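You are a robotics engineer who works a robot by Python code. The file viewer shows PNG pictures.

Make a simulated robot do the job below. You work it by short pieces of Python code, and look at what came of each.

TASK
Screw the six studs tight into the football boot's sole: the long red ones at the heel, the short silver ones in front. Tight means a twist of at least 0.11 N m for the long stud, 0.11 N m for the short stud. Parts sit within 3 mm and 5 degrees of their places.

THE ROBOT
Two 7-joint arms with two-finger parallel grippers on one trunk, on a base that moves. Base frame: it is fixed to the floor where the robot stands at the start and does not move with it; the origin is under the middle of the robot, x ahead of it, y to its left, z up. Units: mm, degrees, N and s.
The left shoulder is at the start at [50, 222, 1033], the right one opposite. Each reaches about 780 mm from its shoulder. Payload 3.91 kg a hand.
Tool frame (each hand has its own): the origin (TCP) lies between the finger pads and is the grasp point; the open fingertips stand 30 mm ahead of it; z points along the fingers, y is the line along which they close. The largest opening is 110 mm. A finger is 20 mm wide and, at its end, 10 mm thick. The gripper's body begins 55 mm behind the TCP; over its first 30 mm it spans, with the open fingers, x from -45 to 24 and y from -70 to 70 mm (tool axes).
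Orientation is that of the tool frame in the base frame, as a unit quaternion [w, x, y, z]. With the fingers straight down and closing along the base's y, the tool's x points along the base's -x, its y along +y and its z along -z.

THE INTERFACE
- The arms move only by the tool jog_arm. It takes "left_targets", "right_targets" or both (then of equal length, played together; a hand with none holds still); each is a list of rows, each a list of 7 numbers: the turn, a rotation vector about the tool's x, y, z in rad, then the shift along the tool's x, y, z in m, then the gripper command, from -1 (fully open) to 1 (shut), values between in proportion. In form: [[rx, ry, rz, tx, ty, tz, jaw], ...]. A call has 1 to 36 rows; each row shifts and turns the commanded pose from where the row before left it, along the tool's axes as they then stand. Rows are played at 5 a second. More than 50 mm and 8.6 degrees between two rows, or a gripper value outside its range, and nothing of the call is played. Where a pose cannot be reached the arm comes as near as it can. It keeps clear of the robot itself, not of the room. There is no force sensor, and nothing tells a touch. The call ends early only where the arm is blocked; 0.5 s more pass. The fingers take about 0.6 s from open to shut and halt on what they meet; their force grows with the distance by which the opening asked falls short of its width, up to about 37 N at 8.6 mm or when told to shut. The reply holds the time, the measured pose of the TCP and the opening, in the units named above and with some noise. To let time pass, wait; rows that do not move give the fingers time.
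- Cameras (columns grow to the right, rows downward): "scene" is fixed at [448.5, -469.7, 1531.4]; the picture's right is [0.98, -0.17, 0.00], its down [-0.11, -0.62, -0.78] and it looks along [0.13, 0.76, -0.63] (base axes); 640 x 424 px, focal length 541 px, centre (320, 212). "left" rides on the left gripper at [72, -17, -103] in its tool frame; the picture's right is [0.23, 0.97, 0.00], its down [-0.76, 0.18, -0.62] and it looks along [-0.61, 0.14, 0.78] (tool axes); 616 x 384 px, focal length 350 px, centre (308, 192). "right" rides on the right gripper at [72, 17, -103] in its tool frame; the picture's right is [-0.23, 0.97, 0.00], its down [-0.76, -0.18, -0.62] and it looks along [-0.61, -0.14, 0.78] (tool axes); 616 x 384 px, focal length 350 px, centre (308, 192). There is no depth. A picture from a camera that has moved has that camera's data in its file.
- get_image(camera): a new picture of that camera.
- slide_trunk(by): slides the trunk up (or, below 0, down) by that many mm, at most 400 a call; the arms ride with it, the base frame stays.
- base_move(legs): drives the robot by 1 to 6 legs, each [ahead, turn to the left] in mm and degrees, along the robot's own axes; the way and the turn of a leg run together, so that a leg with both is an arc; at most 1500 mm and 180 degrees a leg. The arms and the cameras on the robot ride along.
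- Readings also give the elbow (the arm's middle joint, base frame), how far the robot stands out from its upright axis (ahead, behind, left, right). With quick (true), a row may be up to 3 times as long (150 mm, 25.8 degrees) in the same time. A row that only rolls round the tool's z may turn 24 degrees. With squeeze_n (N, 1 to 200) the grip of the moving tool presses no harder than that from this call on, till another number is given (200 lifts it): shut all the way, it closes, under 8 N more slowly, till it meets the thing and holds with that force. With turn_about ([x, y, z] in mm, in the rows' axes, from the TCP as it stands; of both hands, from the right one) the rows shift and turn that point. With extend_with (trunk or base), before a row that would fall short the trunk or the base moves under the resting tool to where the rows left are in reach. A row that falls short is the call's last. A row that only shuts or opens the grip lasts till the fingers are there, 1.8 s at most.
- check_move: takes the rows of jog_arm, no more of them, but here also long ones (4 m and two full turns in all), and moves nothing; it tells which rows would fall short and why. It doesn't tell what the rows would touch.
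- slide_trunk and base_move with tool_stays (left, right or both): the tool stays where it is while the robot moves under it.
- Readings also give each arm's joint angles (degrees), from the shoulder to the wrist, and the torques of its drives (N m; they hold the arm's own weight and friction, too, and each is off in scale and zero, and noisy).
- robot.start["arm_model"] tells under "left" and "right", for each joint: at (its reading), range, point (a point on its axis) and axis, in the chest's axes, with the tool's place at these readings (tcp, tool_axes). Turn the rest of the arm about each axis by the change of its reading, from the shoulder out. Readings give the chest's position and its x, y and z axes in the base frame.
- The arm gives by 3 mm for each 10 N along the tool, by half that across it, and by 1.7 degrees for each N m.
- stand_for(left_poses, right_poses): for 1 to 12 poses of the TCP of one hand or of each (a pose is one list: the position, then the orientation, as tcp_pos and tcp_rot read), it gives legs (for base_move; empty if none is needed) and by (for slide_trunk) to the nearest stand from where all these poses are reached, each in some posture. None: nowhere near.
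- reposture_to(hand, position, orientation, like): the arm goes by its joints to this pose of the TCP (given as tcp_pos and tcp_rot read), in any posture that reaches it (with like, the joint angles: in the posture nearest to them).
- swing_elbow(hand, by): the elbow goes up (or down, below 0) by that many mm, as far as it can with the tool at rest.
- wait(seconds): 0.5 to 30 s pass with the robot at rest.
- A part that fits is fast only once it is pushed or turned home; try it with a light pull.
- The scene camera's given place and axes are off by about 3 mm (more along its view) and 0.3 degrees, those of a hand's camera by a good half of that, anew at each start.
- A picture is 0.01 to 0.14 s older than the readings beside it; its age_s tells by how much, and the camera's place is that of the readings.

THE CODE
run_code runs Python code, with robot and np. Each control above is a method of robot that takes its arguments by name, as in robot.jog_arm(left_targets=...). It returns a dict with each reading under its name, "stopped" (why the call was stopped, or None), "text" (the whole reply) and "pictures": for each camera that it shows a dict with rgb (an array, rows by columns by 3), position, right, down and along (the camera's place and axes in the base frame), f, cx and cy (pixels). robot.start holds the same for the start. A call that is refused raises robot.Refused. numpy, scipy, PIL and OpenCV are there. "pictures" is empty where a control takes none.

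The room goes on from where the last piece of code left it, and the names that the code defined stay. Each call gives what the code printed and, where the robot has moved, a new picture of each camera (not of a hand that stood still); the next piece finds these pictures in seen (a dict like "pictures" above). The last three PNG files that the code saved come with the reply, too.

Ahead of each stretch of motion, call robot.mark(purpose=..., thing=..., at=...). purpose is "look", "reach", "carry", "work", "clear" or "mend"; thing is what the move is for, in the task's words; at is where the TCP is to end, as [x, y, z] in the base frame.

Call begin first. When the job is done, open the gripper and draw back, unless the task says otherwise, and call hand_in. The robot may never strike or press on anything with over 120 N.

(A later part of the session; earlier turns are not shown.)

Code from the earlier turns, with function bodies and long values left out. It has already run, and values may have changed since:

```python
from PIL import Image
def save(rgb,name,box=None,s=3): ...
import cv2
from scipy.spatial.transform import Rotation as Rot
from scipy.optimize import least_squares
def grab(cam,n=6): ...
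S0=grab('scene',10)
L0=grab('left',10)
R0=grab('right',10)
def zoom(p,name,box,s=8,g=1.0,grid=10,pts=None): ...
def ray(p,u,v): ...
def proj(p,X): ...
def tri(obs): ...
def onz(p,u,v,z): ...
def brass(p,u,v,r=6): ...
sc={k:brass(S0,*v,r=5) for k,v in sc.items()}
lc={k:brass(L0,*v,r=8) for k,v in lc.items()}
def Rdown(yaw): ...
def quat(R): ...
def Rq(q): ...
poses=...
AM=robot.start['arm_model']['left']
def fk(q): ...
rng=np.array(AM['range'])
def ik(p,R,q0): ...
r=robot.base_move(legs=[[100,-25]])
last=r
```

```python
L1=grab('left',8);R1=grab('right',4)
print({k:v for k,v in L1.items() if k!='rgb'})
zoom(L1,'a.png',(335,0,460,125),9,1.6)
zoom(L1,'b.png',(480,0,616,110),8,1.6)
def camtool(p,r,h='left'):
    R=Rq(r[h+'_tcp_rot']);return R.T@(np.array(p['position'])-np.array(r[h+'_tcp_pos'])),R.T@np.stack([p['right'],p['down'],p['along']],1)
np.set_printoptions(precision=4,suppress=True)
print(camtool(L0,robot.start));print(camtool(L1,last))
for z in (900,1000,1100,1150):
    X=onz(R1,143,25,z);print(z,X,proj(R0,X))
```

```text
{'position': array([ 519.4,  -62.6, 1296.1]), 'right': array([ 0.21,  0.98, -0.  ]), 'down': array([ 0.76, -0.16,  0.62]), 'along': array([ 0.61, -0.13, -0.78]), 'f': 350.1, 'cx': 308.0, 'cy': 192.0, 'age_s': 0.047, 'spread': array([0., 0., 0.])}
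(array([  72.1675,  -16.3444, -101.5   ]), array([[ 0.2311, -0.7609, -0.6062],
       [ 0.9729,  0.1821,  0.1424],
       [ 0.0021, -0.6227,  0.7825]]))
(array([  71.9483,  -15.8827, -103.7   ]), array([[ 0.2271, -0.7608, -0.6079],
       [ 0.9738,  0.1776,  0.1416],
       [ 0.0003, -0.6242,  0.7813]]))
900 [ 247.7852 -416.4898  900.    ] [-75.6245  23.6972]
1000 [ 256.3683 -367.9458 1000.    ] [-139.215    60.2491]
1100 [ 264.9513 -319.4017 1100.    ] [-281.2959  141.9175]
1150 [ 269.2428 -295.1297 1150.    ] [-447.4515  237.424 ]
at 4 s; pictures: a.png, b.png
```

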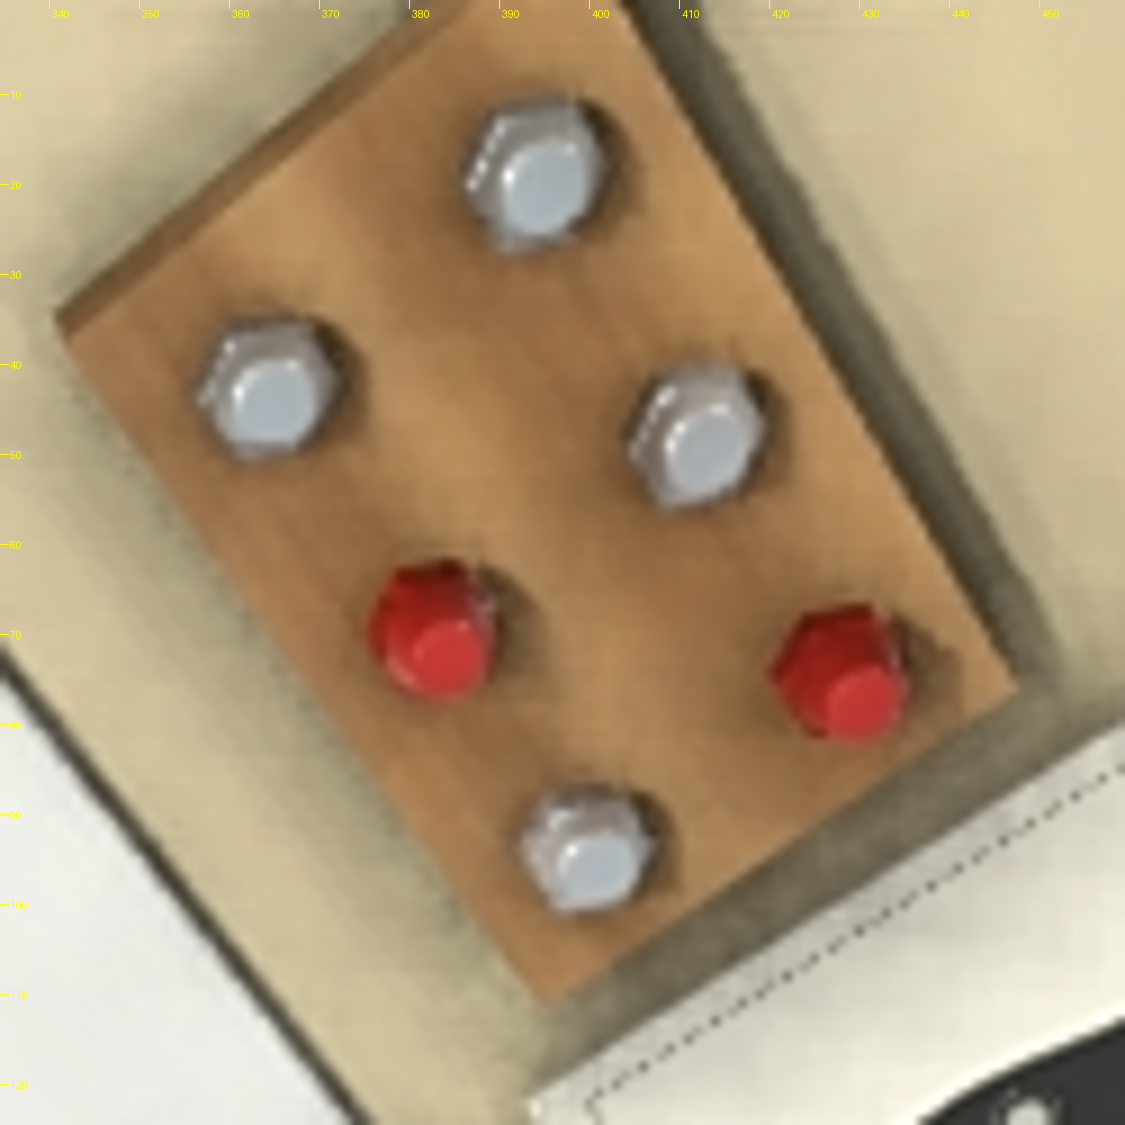

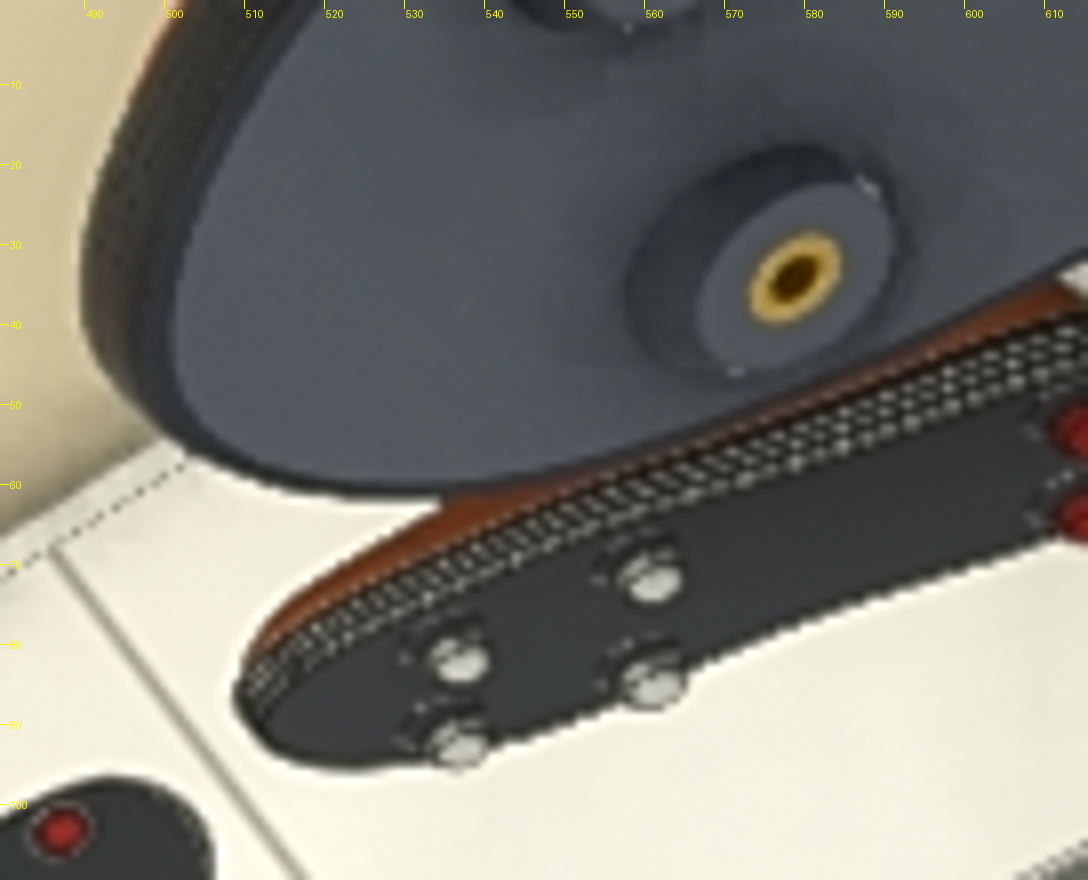

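```python
from PIL import ImageDraw
def rect(p,c,z,half=60,res=8,g=1.5):
    # top view: image right = +x, image up = +y
    n=int(2*half*res);xs=c[0]+(np.arange(n)+.5)/res-half;ys=c[1]-((np.arange(n)+.5)/res-half)
    X,Y=np.meshgrid(xs,ys);uv=proj(p,np.stack([X,Y,np.full_like(X,z)],-1)).astype(np.float32)
    im=cv2.remap(p['rgb'].astype(np.float32),uv[...,0],uv[...,1],cv2.INTER_CUBIC)
    im=Image.fromarray(np.clip(im*g,0,255).astype(np.uint8));d=ImageDraw.Draw(im)
    stp=10 if half>20 else 5
    for x in range(int(np.ceil((c[0]-half)/stp))*stp,int(c[0]+half),stp):
        X=(x-c[0]+half)*res;d.line([(X,0),(X,8)],fill=(255,255,0));d.text((X+2,8),str(x),fill=(255,255,0))
    for y in range(int(np.ceil((c[1]-half)/stp))*stp,int(c[1]+half),stp):
        Y=(c[1]+half-y)*res;d.line([(0,Y),(8,Y)],fill=(255,255,0));d.text((10,Y-5),str(y),fill=(255,255,0))
    return im
rect(L1,(690,20),819,70,8).save('a.png')
print('F2',tri([(L1,*brass(L1,579,34.3,9)),(S0,*sc['F2'])]))
for n,a,b in [('red far',(430.3,77.5),(193.5,200.2)),('sil',(413.3,49),(178.7,171.7)),('sil far',(400.3,95.5),(165,204))]:
    print(n,tri([(L1,*a),(L0,*b)]))
print('corner',tri([(L1,395,111.3),(L0,162,212)]),tri([(L1,395,111.3),(S0,462.5,350.3)]))
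print('toe',[onz(L1,*v,946) for v in [(489,35),(495,50),(510,59),(535,61),(497,5)]])
```

```text
F2 (array([655.0642, 163.9962, 951.2922]), [3.149445376217564, 3.14944537621777])
red far (array([723.2412,  62.3619, 833.047 ]), [0.4508355601086416, 0.4508355601084426])
sil (array([682.4841,  41.9838, 830.0267]), [0.1763052608612596, 0.1763052608613053])
sil far (array([744.163 ,  23.3918, 826.6659]), [0.133297642452689, 0.13329764245257147])
corner (array([771.7649,  15.9167, 815.9736]), [0.7834253838894671, 0.783425383889414]) (array([769.2111,  15.9144, 814.0864]), [3.7946412121869204, 3.7946412121869186])
toe [array([643.5839,  85.9817, 946.    ]), array([659.0886,  93.1597, 946.    ]), array([671.0987, 108.6045, 946.    ]), array([678.2365, 133.0002, 946.    ]), array([618.5206,  90.2216, 946.    ])]
at 4 s; pictures: a.png
```

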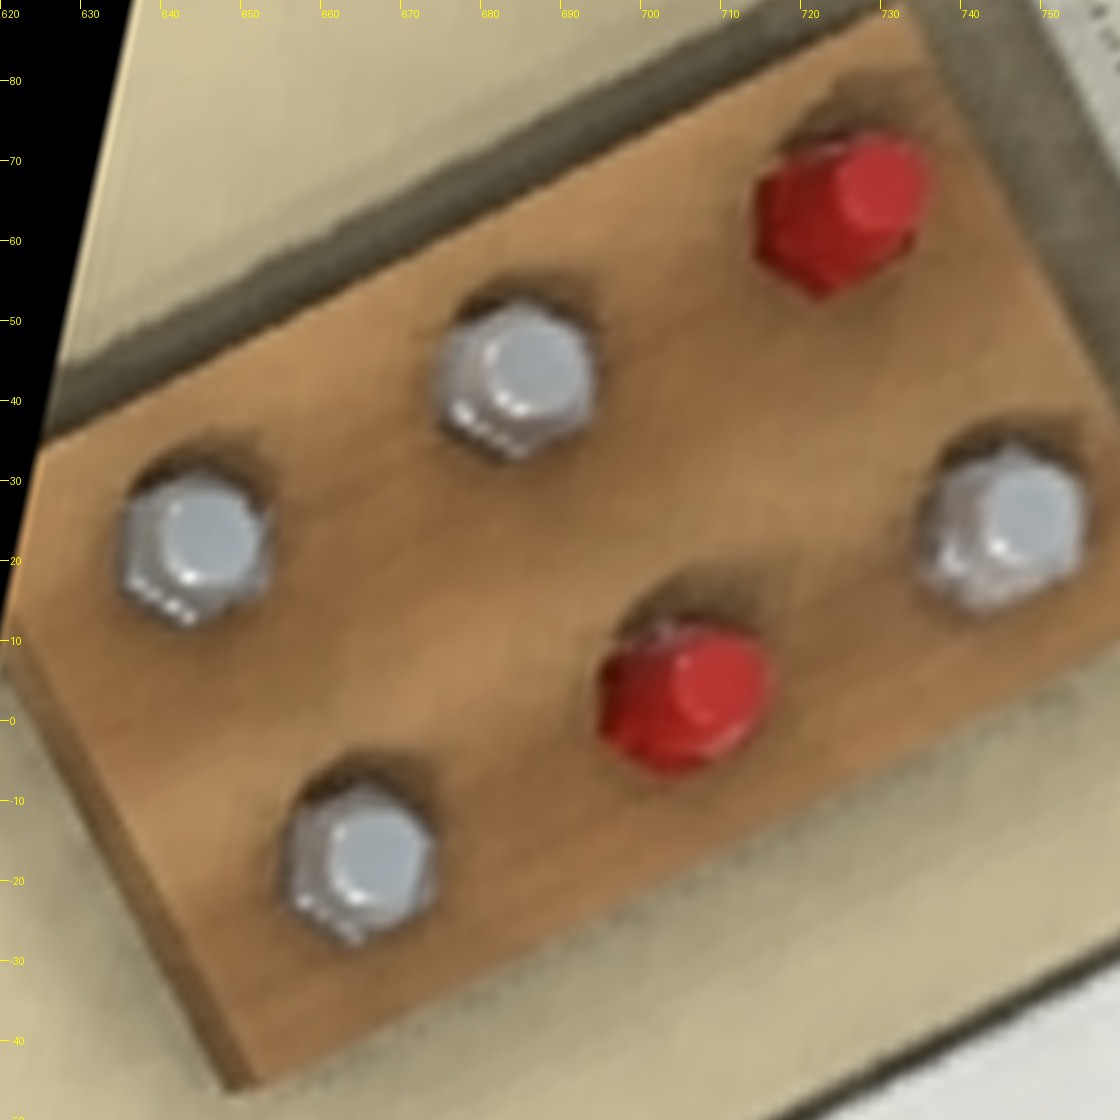

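```python
np.set_printoptions(precision=2,suppress=True)
class C: pass
C.p=np.array([591.6,-78.0,1193.0]);C.yaw=-205.1;C.w=110.
LOG=[]
def jaw(w): return float(np.clip(1-w/55.,-1,1))
def yaw_of(R,near=0):
    y=np.degrees(np.arctan2(R[1,0],R[0,0]));return y+360*np.round((near-y)/360)
def rows_for(way):
    # way: list of (pos,yaw,width); the tool stays vertical
    rows=[];p,y=C.p.copy(),C.yaw
    for P,Y,W in way:
        t=Rdown(y).T@(np.asarray(P,float)-p)/1000
        rows.append([0.,0.,float(-np.radians(Y-y)),*map(float,t),jaw(W)]);p,y=np.asarray(P,float),Y
    return rows
def show(r):
    R=Rq(r['left_tcp_rot'])
    print('t',r['time'],'stop',r['stopped'],'cmd',C.p,round(C.yaw,1),'| tcp',r['left_tcp_pos'],'yaw %.1f'%yaw_of(R,C.yaw),'z-axis',R[:2,2].round(4).tolist(),'w',r['left_grip_width'])
    print('   q',r['left_joint angles'],'tau',r['left_joint torques'],'chest',r['chest position'])
def play(way,quiet=False,**kw):
    global last
    r=robot.jog_arm(left_targets=rows_for(way),**kw)
    C.p,C.yaw,C.w=np.asarray(way[-1][0],float).copy(),way[-1][1],way[-1][2]
    last=r;LOG.append((C.p.copy(),C.yaw,C.w,r))
    if not quiet: show(r)
    if r['stopped']: print('STOPPED',r['text'])
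    return r
def prof(n,a=3):
    v=np.minimum(np.minimum(np.arange(1,n+1),np.arange(n,0,-1)),a+1).astype(float)-.4
    return np.cumsum(v)/v.sum()
def line(P,Y=None,W=None,n=6,a=2,frm=None):
    p0,y0,w0=frm if frm else (C.p,C.yaw,C.w)
    Y=y0 if Y is None else Y;W=w0 if W is None else W
    return [(p0+(np.asarray(P,float)-p0)*s,y0+(Y-y0)*s,w0+(W-w0)*s) for s in prof(n,a)]
way=line((703.5,2.8,895),-93,32,n=16,a=2)
print(robot.check_move(left_targets=rows_for(way))['text'])
robot.mark(purpose='reach',thing='first long red stud',at=[703.5,2.8,847])
r=play(way);print(r['text'])
L2=grab('left',8);print(camtool(L2,r))
zoom(L2,'a.png',(200,40,420,260),5,1.6)
```

```text
every row is in reach
t 7.9 stop None cmd [703.5   2.8 895. ] -93.0 | tcp [702.4, 2.6, 894.7] yaw -92.9 z-axis [-0.0042, 0.0015] w 32.0
   q [93.5, 40.8, -108.2, 72.5, -82.3, 75.9, -37.5] tau [14.86, 1.53, 4.56, -0.98, 0.0, -0.17, -0.01] chest [97.2, -21.4, 1144.9]
time: 7.9
left_tcp_pos: [702.4, 2.6, 894.7]
left_tcp_rot: [-0.001, -0.689, 0.725, 0.002]
left_grip_width: 32.0
left_joint angles: [93.5, 40.8, -108.2, 72.5, -82.3, 75.9, -37.5]
left_joint torques: [14.86, 1.53, 4.56, -0.98, 0.0, -0.17, -0.01]
left_elbow: [529.8, 219.9, 1152.5]
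right_tcp_pos: [343.1, -258.1, 1219.2]
right_tcp_rot: [0.001, 0.219, 0.976, 0.001]
right_grip_width: 110.1
right_joint angles: [118.5, 31.7, -70.5, 103.0, -55.4, 115.0, -96.4]
right_joint torques: [9.49, -0.46, 4.18, -2.6, -0.08, -0.04, 0.04]
right_elbow: [194.1, -470.1, 1276.1]
left joints allow a turn about the tool's z of: [130.0, -210.0]
trunk travel left (down, up): [-386.0, 97.0]
robot x, y, heading: [97.7, -21.2, -25.2]
stands out: [607.0, 293.0, 471.0, 429.0]
chest position: [97.2, -21.4, 1144.9]
chest axes: [[0.9051, -0.4253, 0.0], [0.4253, 0.9051, 0.0], [0.0, 0.0, 1.0]]
(array([  73.2 ,  -18.42, -101.68]), array([[ 0.23, -0.76, -0.61],
       [ 0.97,  0.18,  0.14],
       [ 0.  , -0.62,  0.78]]))
at 8 s; pictures: scene, left, a.png
```

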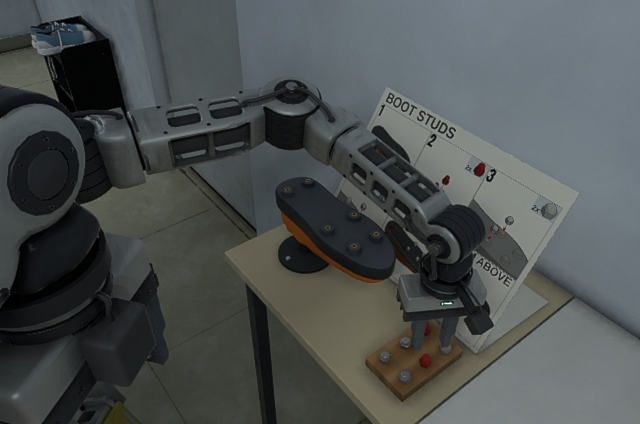

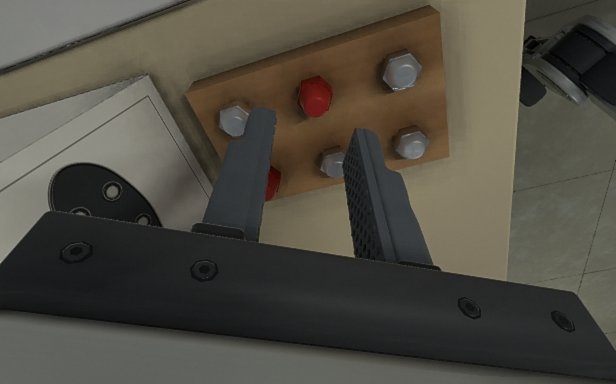

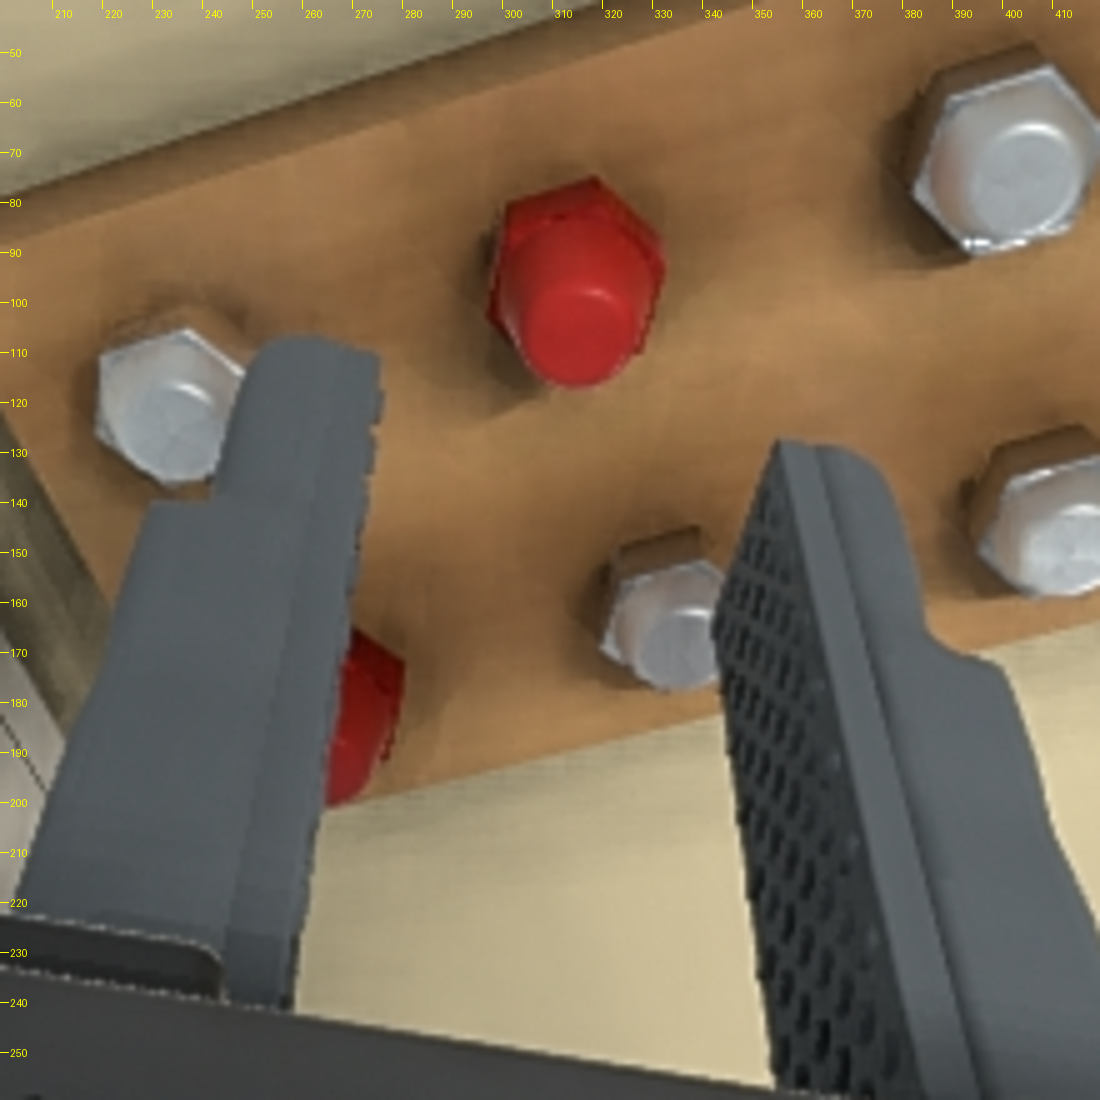

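```python
def mosaic(items,name,s=14,h=14,g=1.8,cols=4):
    ims=[]
    for p,u,v in items:
        u,v=int(u),int(v);zoom(p,'tmp.jpg',(u-h,v-h,u+h,v+h),s,g,grid=5,pts=None);ims.append(Image.open('tmp.jpg').copy())
    W=ims[0].width;M=Image.new('RGB',(W*min(cols,len(ims)),W*((len(ims)-1)//cols+1)))
    for i,im in enumerate(ims): M.paste(im,(W*(i%cols),W*(i//cols)))
    M.save(name)
mosaic([(L2,275,111),(L2,355,127),(L2,342,165),(L0,178,90),(L1,178,131),(L1,440,145),(L1,421,179),(L0,440,145)],'a.png')
mosaic([(L2,186,95),(L2,438,16),(L2,448,156),(L2,430,14),(L1,395,111),(L1,447,76),(L1,341,37),(L0,162,212)],'b.png',g=1.5)
zoom(L2,'c.png',(285,40,435,170),9,1.6)
```

```text
at 8 s; pictures: a.png, b.png, c.png
```

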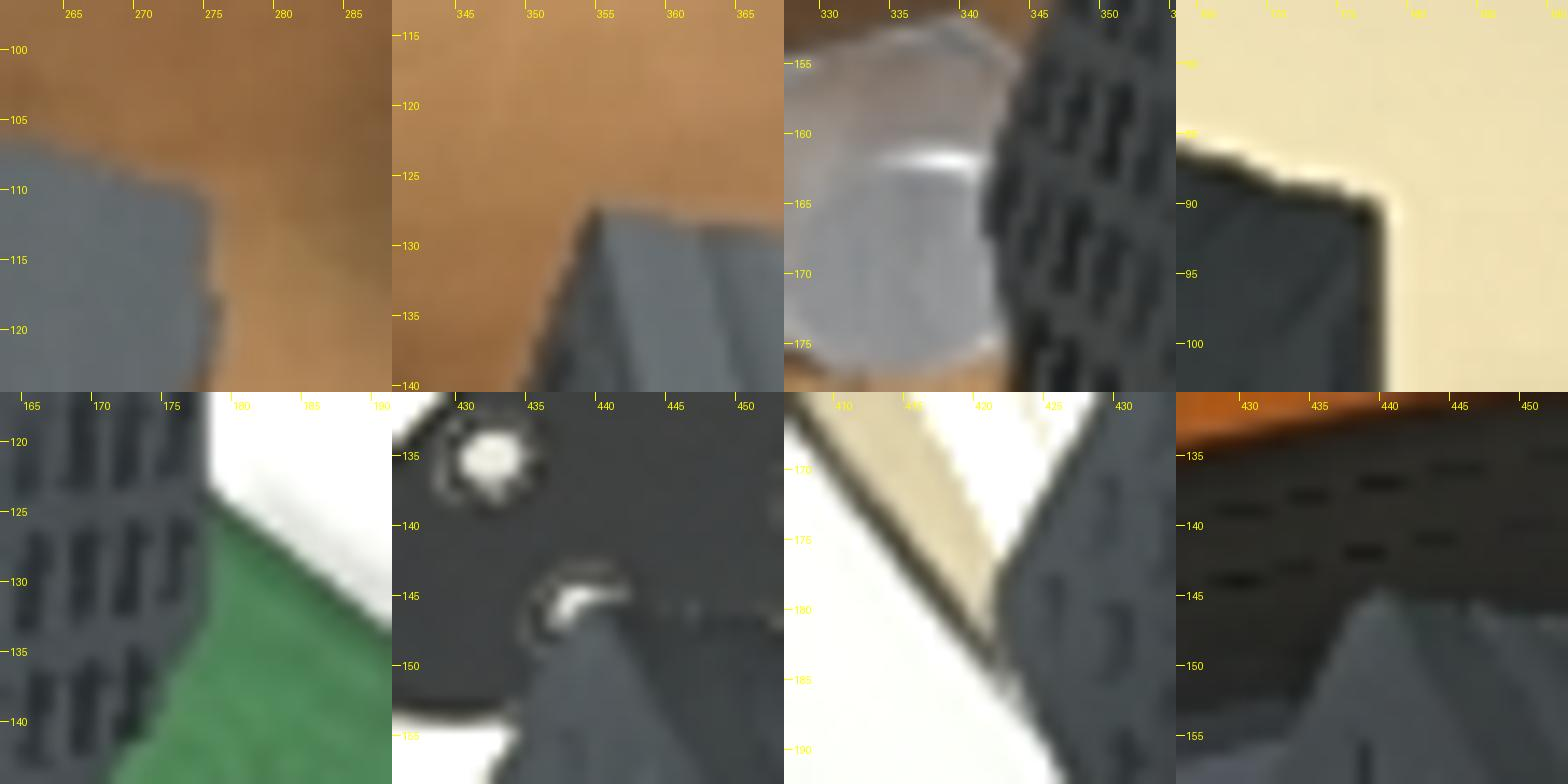

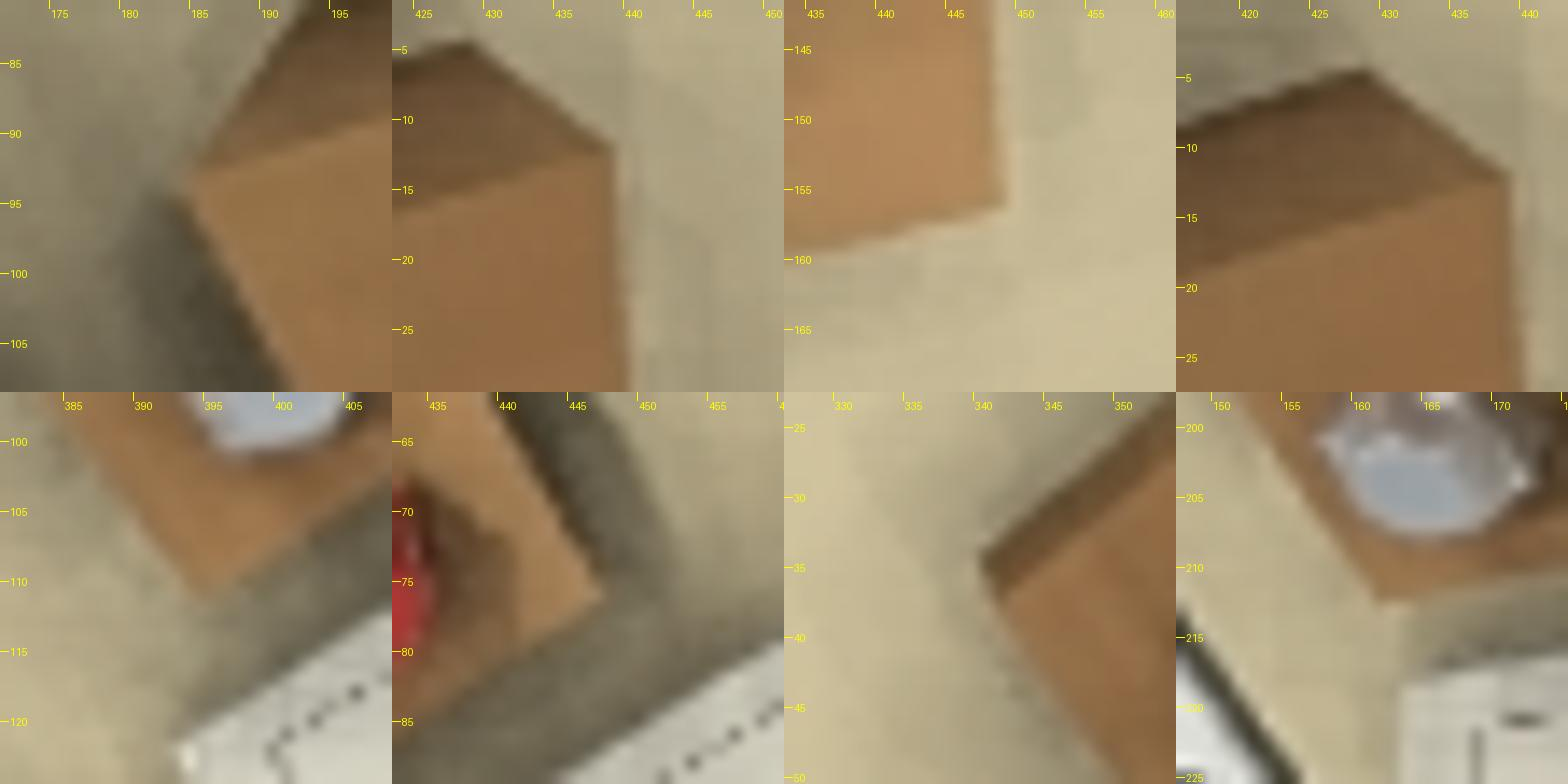

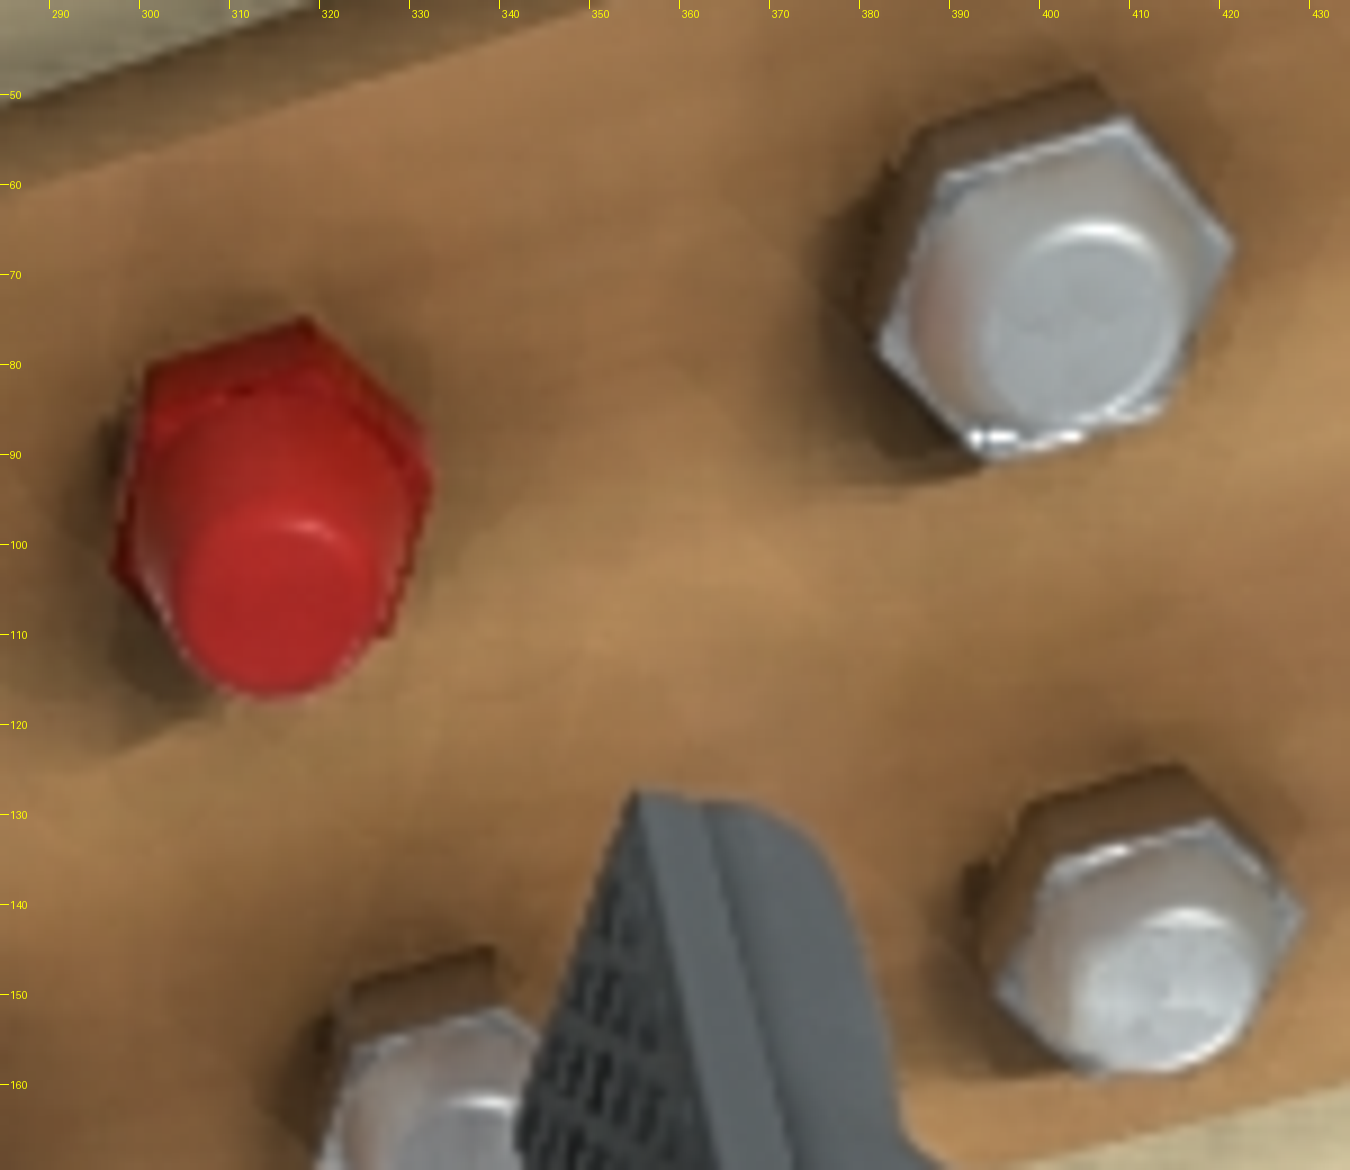

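```python
CN=np.array([72.,-17.,-103.])
al=np.array([-0.6065,0.1412,0.7825]);al/=np.linalg.norm(al);ri=np.array([0.2268,0.9739,0]);ri-=al*(ri@al);ri/=np.linalg.norm(ri)
RN=np.stack([ri,np.cross(al,ri),al],1)
def Rc(p):
    M=np.stack([p['right'],p['down'],p['along']],1);U,_,V=np.linalg.svd(M);return U@V
def mk(pos,R,like):
    q=dict(like);q['position']=pos;q['right'],q['down'],q['along']=R[:,0],R[:,1],R[:,2];return q
def toolof(p):
    R=Rc(p)@RN.T;return np.array(p['position'])-R@CN,R
for p in (L0,L1,L2):
    t,R=toolof(p);print(t,yaw_of(R),R[:2,2]*1000)
FING=[((1,-1,32),(275.3,110.3)),((1,1,32),(355.0,127.2)),((-1,1,32),(341.5,164.5)),((1,-1,110),(178.3,90.0)),((-1,-1,110),(178.3,132.0)),((1,1,110),(439.7,144.6)),((-1,1,110),(421.3,179.5))]
def fres(x):
    cam=mk(CN+x[:3],RN@Rot.from_rotvec(np.radians(x[3:6])).as_matrix(),L2)
    return np.concatenate([(proj(cam,[sx*x[6],sy*(w/2+x[7]),x[8]])-uv)/.4 for (sx,sy,w),uv in FING]+[x[3:6]/.17,x[:3]/2,[(x[6]-10)/.5,x[7]/.5,(x[8]-30)/.3]])
s=least_squares(fres,[0,0,0,0,0,0,10,0,30]);print(s.x,s.fun)
VIEWS={'L0':L0,'L1':L1,'L2':L2}
OBS=[('L0','A',161.8,212.6),('L1','A',395,111.5),('L2','A',184.3,93.5),('S','A',462.6,350.3),
('L1','B',447.6,76.2),('L1','C',341.8,37.5),('L2','C',439.2,12.0),('S','C',401.7,395),('L2','D',449.4,156.3),('S','D',365.5,358.3),
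('L1','Cb',340.2,34.3),('L2','Cb',429,4.2),('S','Cb',401.3,401.3),
('L0','Rfar',193.5,200.2),('L1','Rfar',430.3,77.5),('S','Rfar',425.3,324.3),
('L0','Smid',178.7,171.7),('L1','Smid',413.3,49),('S','Smid',405.7,339.2),('L2','Smid',335,169.2),
('L0','Sfar',165,204),('L1','Sfar',400.3,95.5),('S','Sfar',444.7,343.3),('L2','Sfar',234.5,126.3),
('L1','Rmid',384.3,72.7),('L2','Rmid',315,106.8),('S','Rmid',425.8,356),
('L1','Snr',365,44),('L2','Snr',404.8,75.8),('S','Snr',404.3,373),
('L1','Snl',395,20),('L2','Snl',414,149.3),('S','Snl',384.3,353.5),
('L1','F2',*brass(L1,579,34.3,9))]+[('L0',k,*v) for k,v in lc.items()]+[('S',k,*v) for k,v in sc.items()]
INIT={'A':(770,15,816),'B':(732,88,816),'C':(650,-46,816),'D':(612,26,816),'Cb':(650,-46,802),'Rfar':(722,62,834),'Smid':(682,42,829),'Sfar':(742,23,829),'Rmid':(702,3,834),'Snr':(662,-18,829),'Snl':(642,21,829)}
INIT.update({k:onz(S0,*v,954.7) for k,v in sc.items()})
def BA(verbose=True,sp=.5,sr=.08):
    global PT,MOUNT,DV,SC
    vn=list(VIEWS);pn=list(INIT);nv=len(vn)
    def unpack(x): return x[:9],x[9:15],x[15:15+6*nv].reshape(nv,6),dict(zip(pn,x[15+6*nv:].reshape(-1,3)))
    def cams(m,sd,dv):
        Rm=RN@Rot.from_rotvec(np.radians(m[3:6])).as_matrix();cs={}
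        for n,d in zip(vn,dv):
            t,R=toolof(VIEWS[n]);t=t+d[:3];R=Rot.from_rotvec(np.radians(d[3:])).as_matrix()@R
            cs[n]=mk(t+R@(CN+m[:3]),R@Rm,VIEWS[n])
        cs['S']=mk(S0['position']+sd[:3],Rc(S0)@Rot.from_rotvec(np.radians(sd[3:])).as_matrix(),S0);return cs
    def f(x):
        m,sd,dv,pt=unpack(x);cs=cams(m,sd,dv)
        r=[(proj(cs[v],pt[n])-(a,b))/.35 for v,n,a,b in OBS]
        r+=[fres(m),sd[:3]/4,sd[3:]/.3,(dv[:,:3]/sp).ravel(),(dv[:,3:]/sr).ravel()]
        for g in (['A','B','C','D'],['Rfar','Rmid'],['Smid','Sfar','Snr','Snl'],list(sc)):
            z=np.array([pt[k][2] for k in g]);r.append((z-z.mean())/.15)
        return np.concatenate(r)
    x0=np.r_[0,0,0,0,0,0,10,0,30,np.zeros(6+6*nv),np.concatenate([INIT[k] for k in pn])]
    s=least_squares(f,x0);m,sd,dv,pt=unpack(s.x);PT,MOUNT,DV=pt,m,dict(zip(vn,dv));cs=cams(m,sd,dv);SC=cs['S']
    sig=np.sqrt(np.diag(np.linalg.inv(s.jac.T@s.jac)))
    if verbose:
        print('mount',m,'+-',sig[:9]);print('scene',sd);print('dv',dv);print('rms px',np.sqrt(np.mean(s.fun[:2*len(OBS)]**2))*.35)
        for k,g in zip(pn,sig[15+6*nv:].reshape(-1,3)): print(k,pt[k],g)
        print('big',[(o[:2],(e*.35).round(1)) for o,e in zip(OBS,s.fun[:2*len(OBS)].reshape(-1,2)) if np.abs(e).max()>2.2])
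    return cs
cs=BA()
```

```text
[ 472.81  157.88 1082.5 ] -179.856793586318 [ 0.48 -1.98]
[ 592.01  -77.75 1193.24] 154.95132510630688 [ 1.8  -0.62]
[703.77   1.18 893.26] -92.83284099281308 [-3.02  0.22]
[ 2.29 -1.38 -0.12  0.05 -0.11  0.09  9.7   0.97 30.  ] [ 1.03  0.11 -0.5  -0.41  0.76 -0.91 -0.35 -0.61 -0.39  0.73 -0.05  0.88
 -0.55  0.15  0.27 -0.67  0.52  1.14 -0.69 -0.06 -0.61  1.94  0.01]
mount [ 2.41 -1.15  0.26 -0.05 -0.2   0.06  9.69  0.89 30.01] +- [0.37 0.28 0.5  0.1  0.1  0.07 0.08 0.14 0.3 ]
scene [ 1.01 -3.57  2.78  0.05  0.12 -0.13]
dv [[ 0.01  0.19 -0.03  0.03  0.01  0.02]
 [ 0.07 -0.46 -0.18 -0.08 -0.01 -0.01]
 [-0.1   0.32  0.17  0.01  0.02 -0.02]]
rms px 0.2322530860627918
A [770.2   13.02 815.69] [0.57 0.59 0.99]
B [732.13  87.86 815.66] [0.76 0.81 0.99]
C [651.03 -48.45 815.63] [0.52 0.48 0.98]
D [612.6   25.66 815.66] [0.59 0.61 0.99]
Cb [651.38 -48.67 798.88] [0.53 0.49 1.1 ]
Rfar [720.79  59.64 833.6 ] [0.63 0.63 1.01]
Smid [681.72  39.3  828.11] [0.47 0.56 0.89]
Sfar [740.99  21.09 828.16] [0.52 0.57 0.9 ]
Rmid [701.39   0.11 833.66] [0.48 0.57 1.01]
Snr [660.97 -20.79 828.22] [0.49 0.5  0.9 ]
Snl [641.18  18.3  828.11] [0.49 0.54 0.89]
H1 [528.75 304.11 952.94] [1.19 1.57 0.98]
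H2 [569.54 325.55 952.94] [1.2  1.64 0.98]
M1 [580.46 189.77 952.94] [0.79 0.57 0.97]
M2 [631.11 216.1  952.95] [0.93 0.64 0.97]
F1 [613.76 139.09 952.94] [0.83 0.52 0.96]
F2 [655.56 161.3  952.94] [0.7  0.73 0.98]
big [(('S', 'D'), array([-0.3, -0.8])), (('L1', 'Smid'), array([-0.2,  0.8]))]
at 8 s; pictures: none, as the robot has not moved
```

```python
def tcam(p=None):
    return mk(CN+MOUNT[:3],RN@Rot.from_rotvec(np.radians(MOUNT[3:6])).as_matrix(),p if p else L2)
d=np.array([-2.2,-1.4,-46.4])
robot.mark(purpose='reach',thing='first long red stud',at=list(C.p+d))
r=play(line(C.p+d,n=5,a=2))
L3=grab('left',8);print(toolof(L3)[0])
zoom(L3,'a.png',(255,90,385,210),9,1.7)
zoom(L3,'b.png',(0,0,616,300),2.5,1.5,grid=20)
```

```text
t 9.2 stop None cmd [701.3   1.4 848.6] -93.0 | tcp [699.5, -0.5, 848.1] yaw -92.9 z-axis [-0.0056, 0.003] w 32.0
   q [88.2, 39.0, -108.8, 69.7, -84.0, 71.0, -37.9] tau [15.48, 1.83, 4.16, -0.44, -0.05, -0.22, 0.0] chest [97.2, -21.4, 1144.9]
[701.73  -0.25 847.23]
at 9 s; pictures: scene, left, a.png, b.png
```

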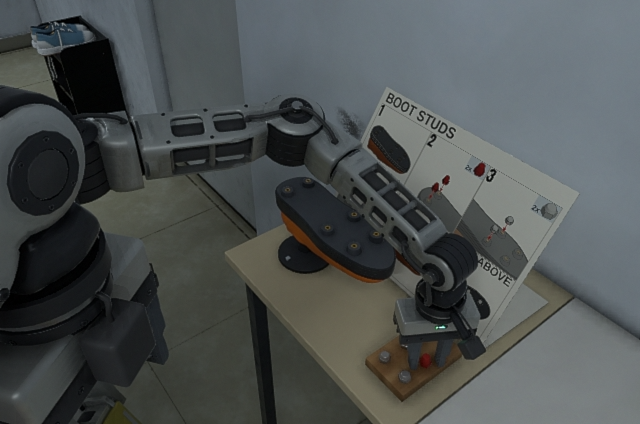

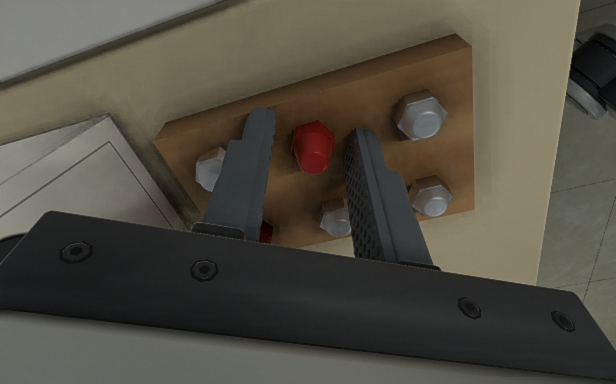

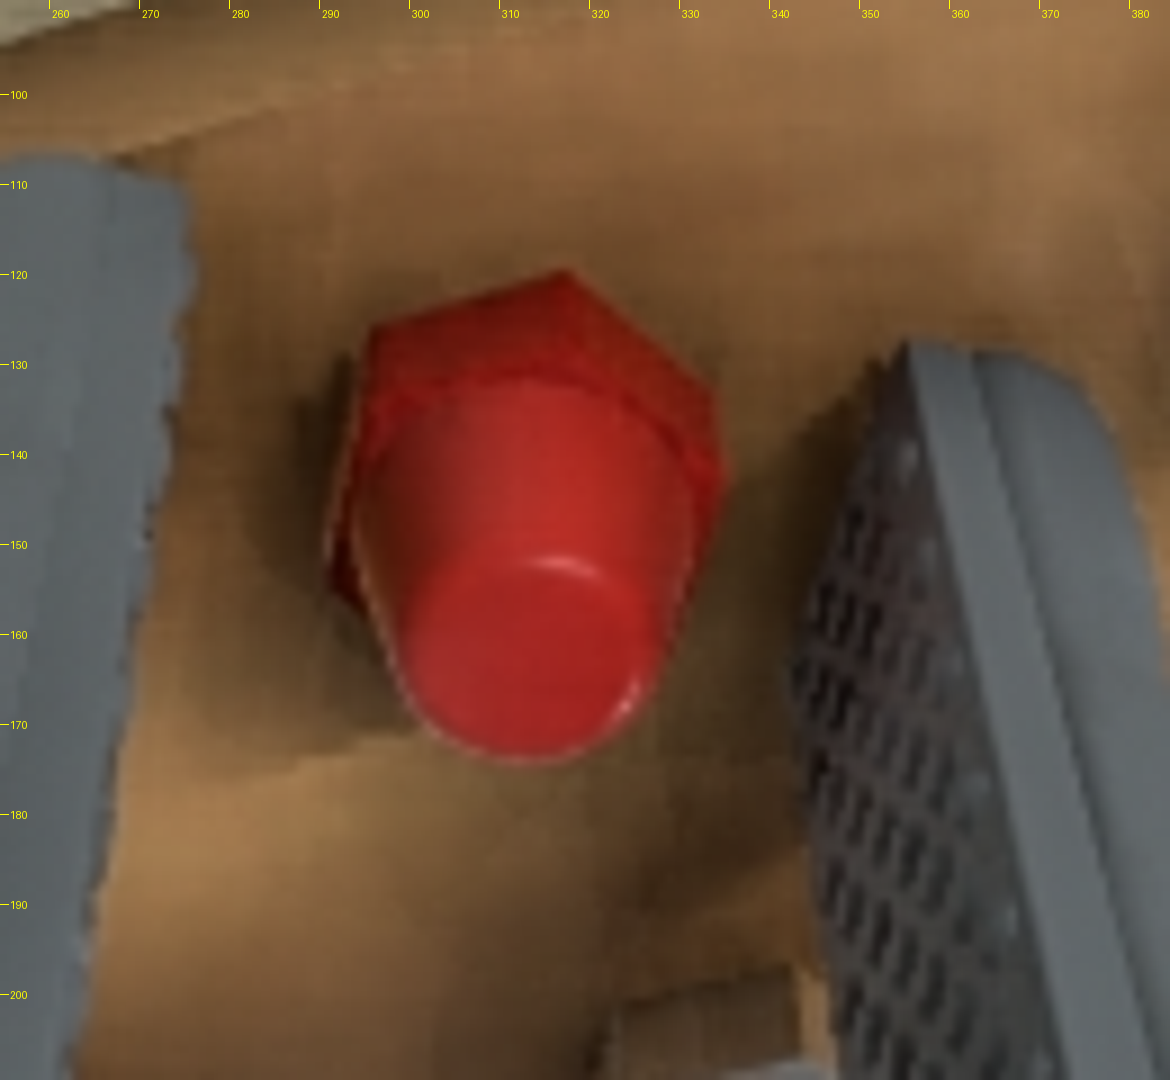

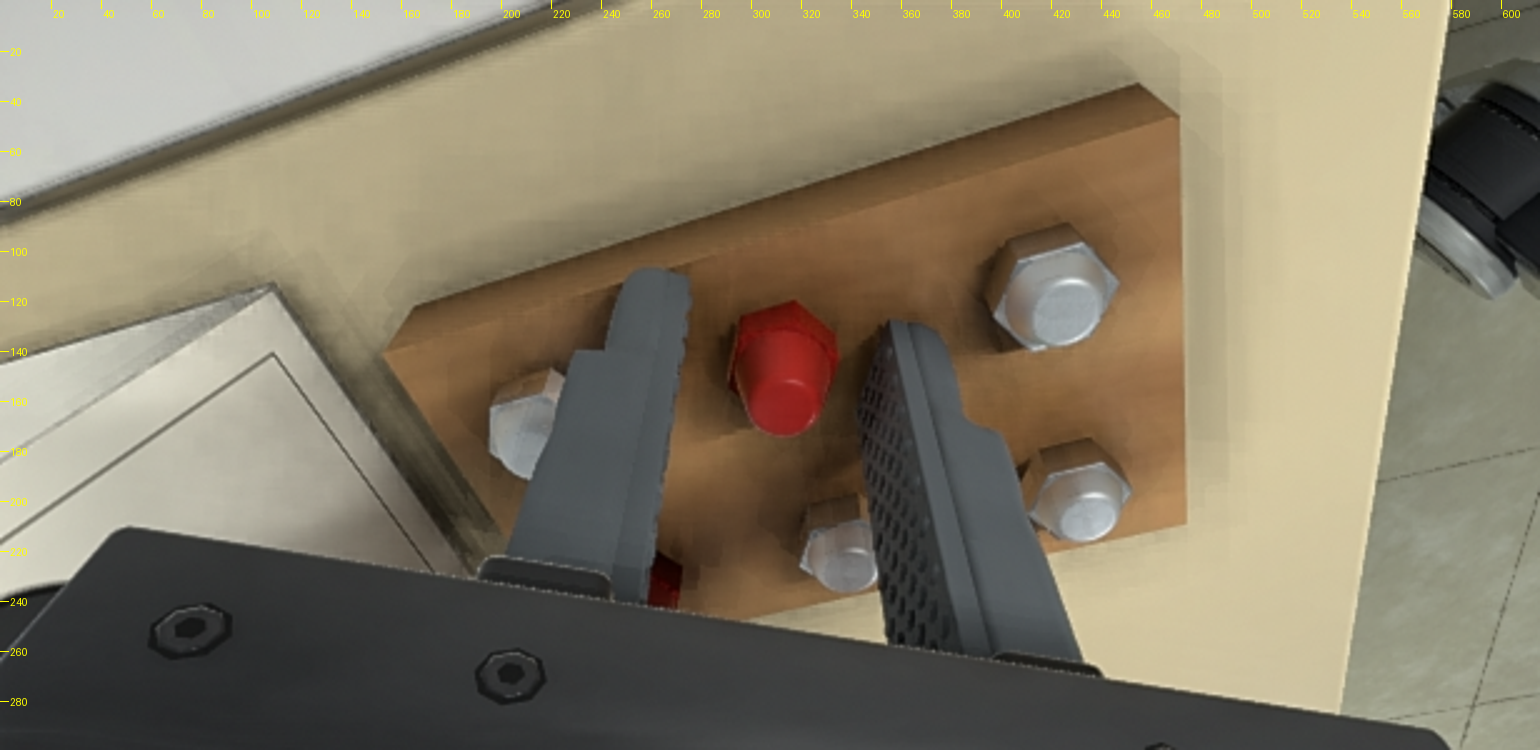

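```python
from scipy.ndimage import map_coordinates,gaussian_filter
def edge_line(p,a,b,t0=.15,t1=.85,w=3,n=20):
    a,b=np.array(a,float),np.array(b,float);d=(b-a)/np.linalg.norm(b-a);nn=np.array([-d[1],d[0]]);pts=[]
    ss=np.arange(-w,w+.01,.1)
    for t in np.linspace(t0,t1,n):
        q=a+(b-a)*t;G=0
        for c in range(3):
            v=np.mean([map_coordinates(p['rgb'][...,c],[q[1]+ss*nn[1]+k*d[1],q[0]+ss*nn[0]+k*d[0]],order=3) for k in(-1,0,1)],0);G=G+np.gradient(v)**2
        pts.append(q+nn*ss[np.argmax(G)])
    pts=np.array(pts);vx,vy,x0,y0=cv2.fitLine(pts.astype(np.float32),cv2.DIST_HUBER,0,.01,.01).ravel()
    return np.cross([x0,y0,1],[x0+vx,y0+vy,1])
def isect(l1,l2): x=np.cross(l1,l2);return x[:2]/x[2]
mosaic([(L3,153,141),(L3,471,46),(L3,474,209),(L3,455,33),(L3,425,124),(L3,435,206),(L3,337,226),(L3,313,162)],'a.png',h=17,s=11,g=1.6)
def hullsd(P,Q):
    # signed distance of points Q to the convex hull of P (outside > 0)
    from scipy.spatial import ConvexHull
    e=ConvexHull(P).equations;return (Q@e[:,:2].T+e[:,2]).max(1)
def stud_pts(c,R,ang,AF,hh,rb,rt,H):
    # c: centre of the foot's underside; R: columns, third = up
    a=np.radians(ang+60*np.arange(6));rv=AF/np.sqrt(3);t=np.linspace(0,2*np.pi,48,endpoint=False)
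    ring=lambda a,r,z:np.stack([r*np.cos(a),r*np.sin(a),np.full(len(a),z)],1)@R.T+c
    return ring(a,rv,0),ring(a,rv,hh),ring(t,rb,hh),ring(t,rt,H)
def red_contour(p,u,v,h=34):
    u,v=int(u),int(v);w=p['rgb'][v-h:v+h,u-h:u+h];w=cv2.resize(w.astype(np.float32),None,fx=4,fy=4,interpolation=cv2.INTER_CUBIC)
    m=((w[...,1]+3)/(w[...,0]+3)<0.48).astype(np.uint8)
    cn=max(cv2.findContours(m,cv2.RETR_EXTERNAL,cv2.CHAIN_APPROX_NONE)[0],key=len)[:,0,:].astype(float)
    return (cn+.5)/4-.5+[u-h,v-h]
def sil_res(cam,Q,c,R,ang,*dims):
    b,t,cb,ct=stud_pts(c,R,ang,*dims)
    return np.minimum(hullsd(proj(cam,np.r_[b,t]),Q),hullsd(proj(cam,np.r_[cb,ct]),Q))
Q2=red_contour(L2,315,96);Q3=red_contour(L3,313,147)
def truecam(p):
    t,R=toolof(p);return mk(t+R@(CN+MOUNT[:3]),R@RN@Rot.from_rotvec(np.radians(MOUNT[3:6])).as_matrix(),p)
def f(x): return np.r_[sil_res(truecam(L2),Q2,x[:3],np.eye(3),*x[3:]),sil_res(truecam(L3),Q3,x[:3],np.eye(3),*x[3:]),(x[6]-7.8)*1]
s=least_squares(f,[701.4,0,815.7,27,17,5,7.8,5.4,18],loss='soft_l1',f_scale=.3);print(s.x,np.std(s.fun))
t,R=toolof(L3);print('stud foot in tool',R.T@(s.x[:3]-t))
zoom(L3,'b.png',(275,105,355,190),12,1.7,pts=np.r_[proj(truecam(L3),np.concatenate(stud_pts(s.x[:3],np.eye(3),*s.x[3:])))])
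```

```text
[701.41  -3.63 823.21  28.89  15.58   6.29   8.34   5.36  17.  ] 1.0807274505513413
stud foot in tool [ 3.47  0.03 24.01]
at 9 s; pictures: a.png, b.png
```

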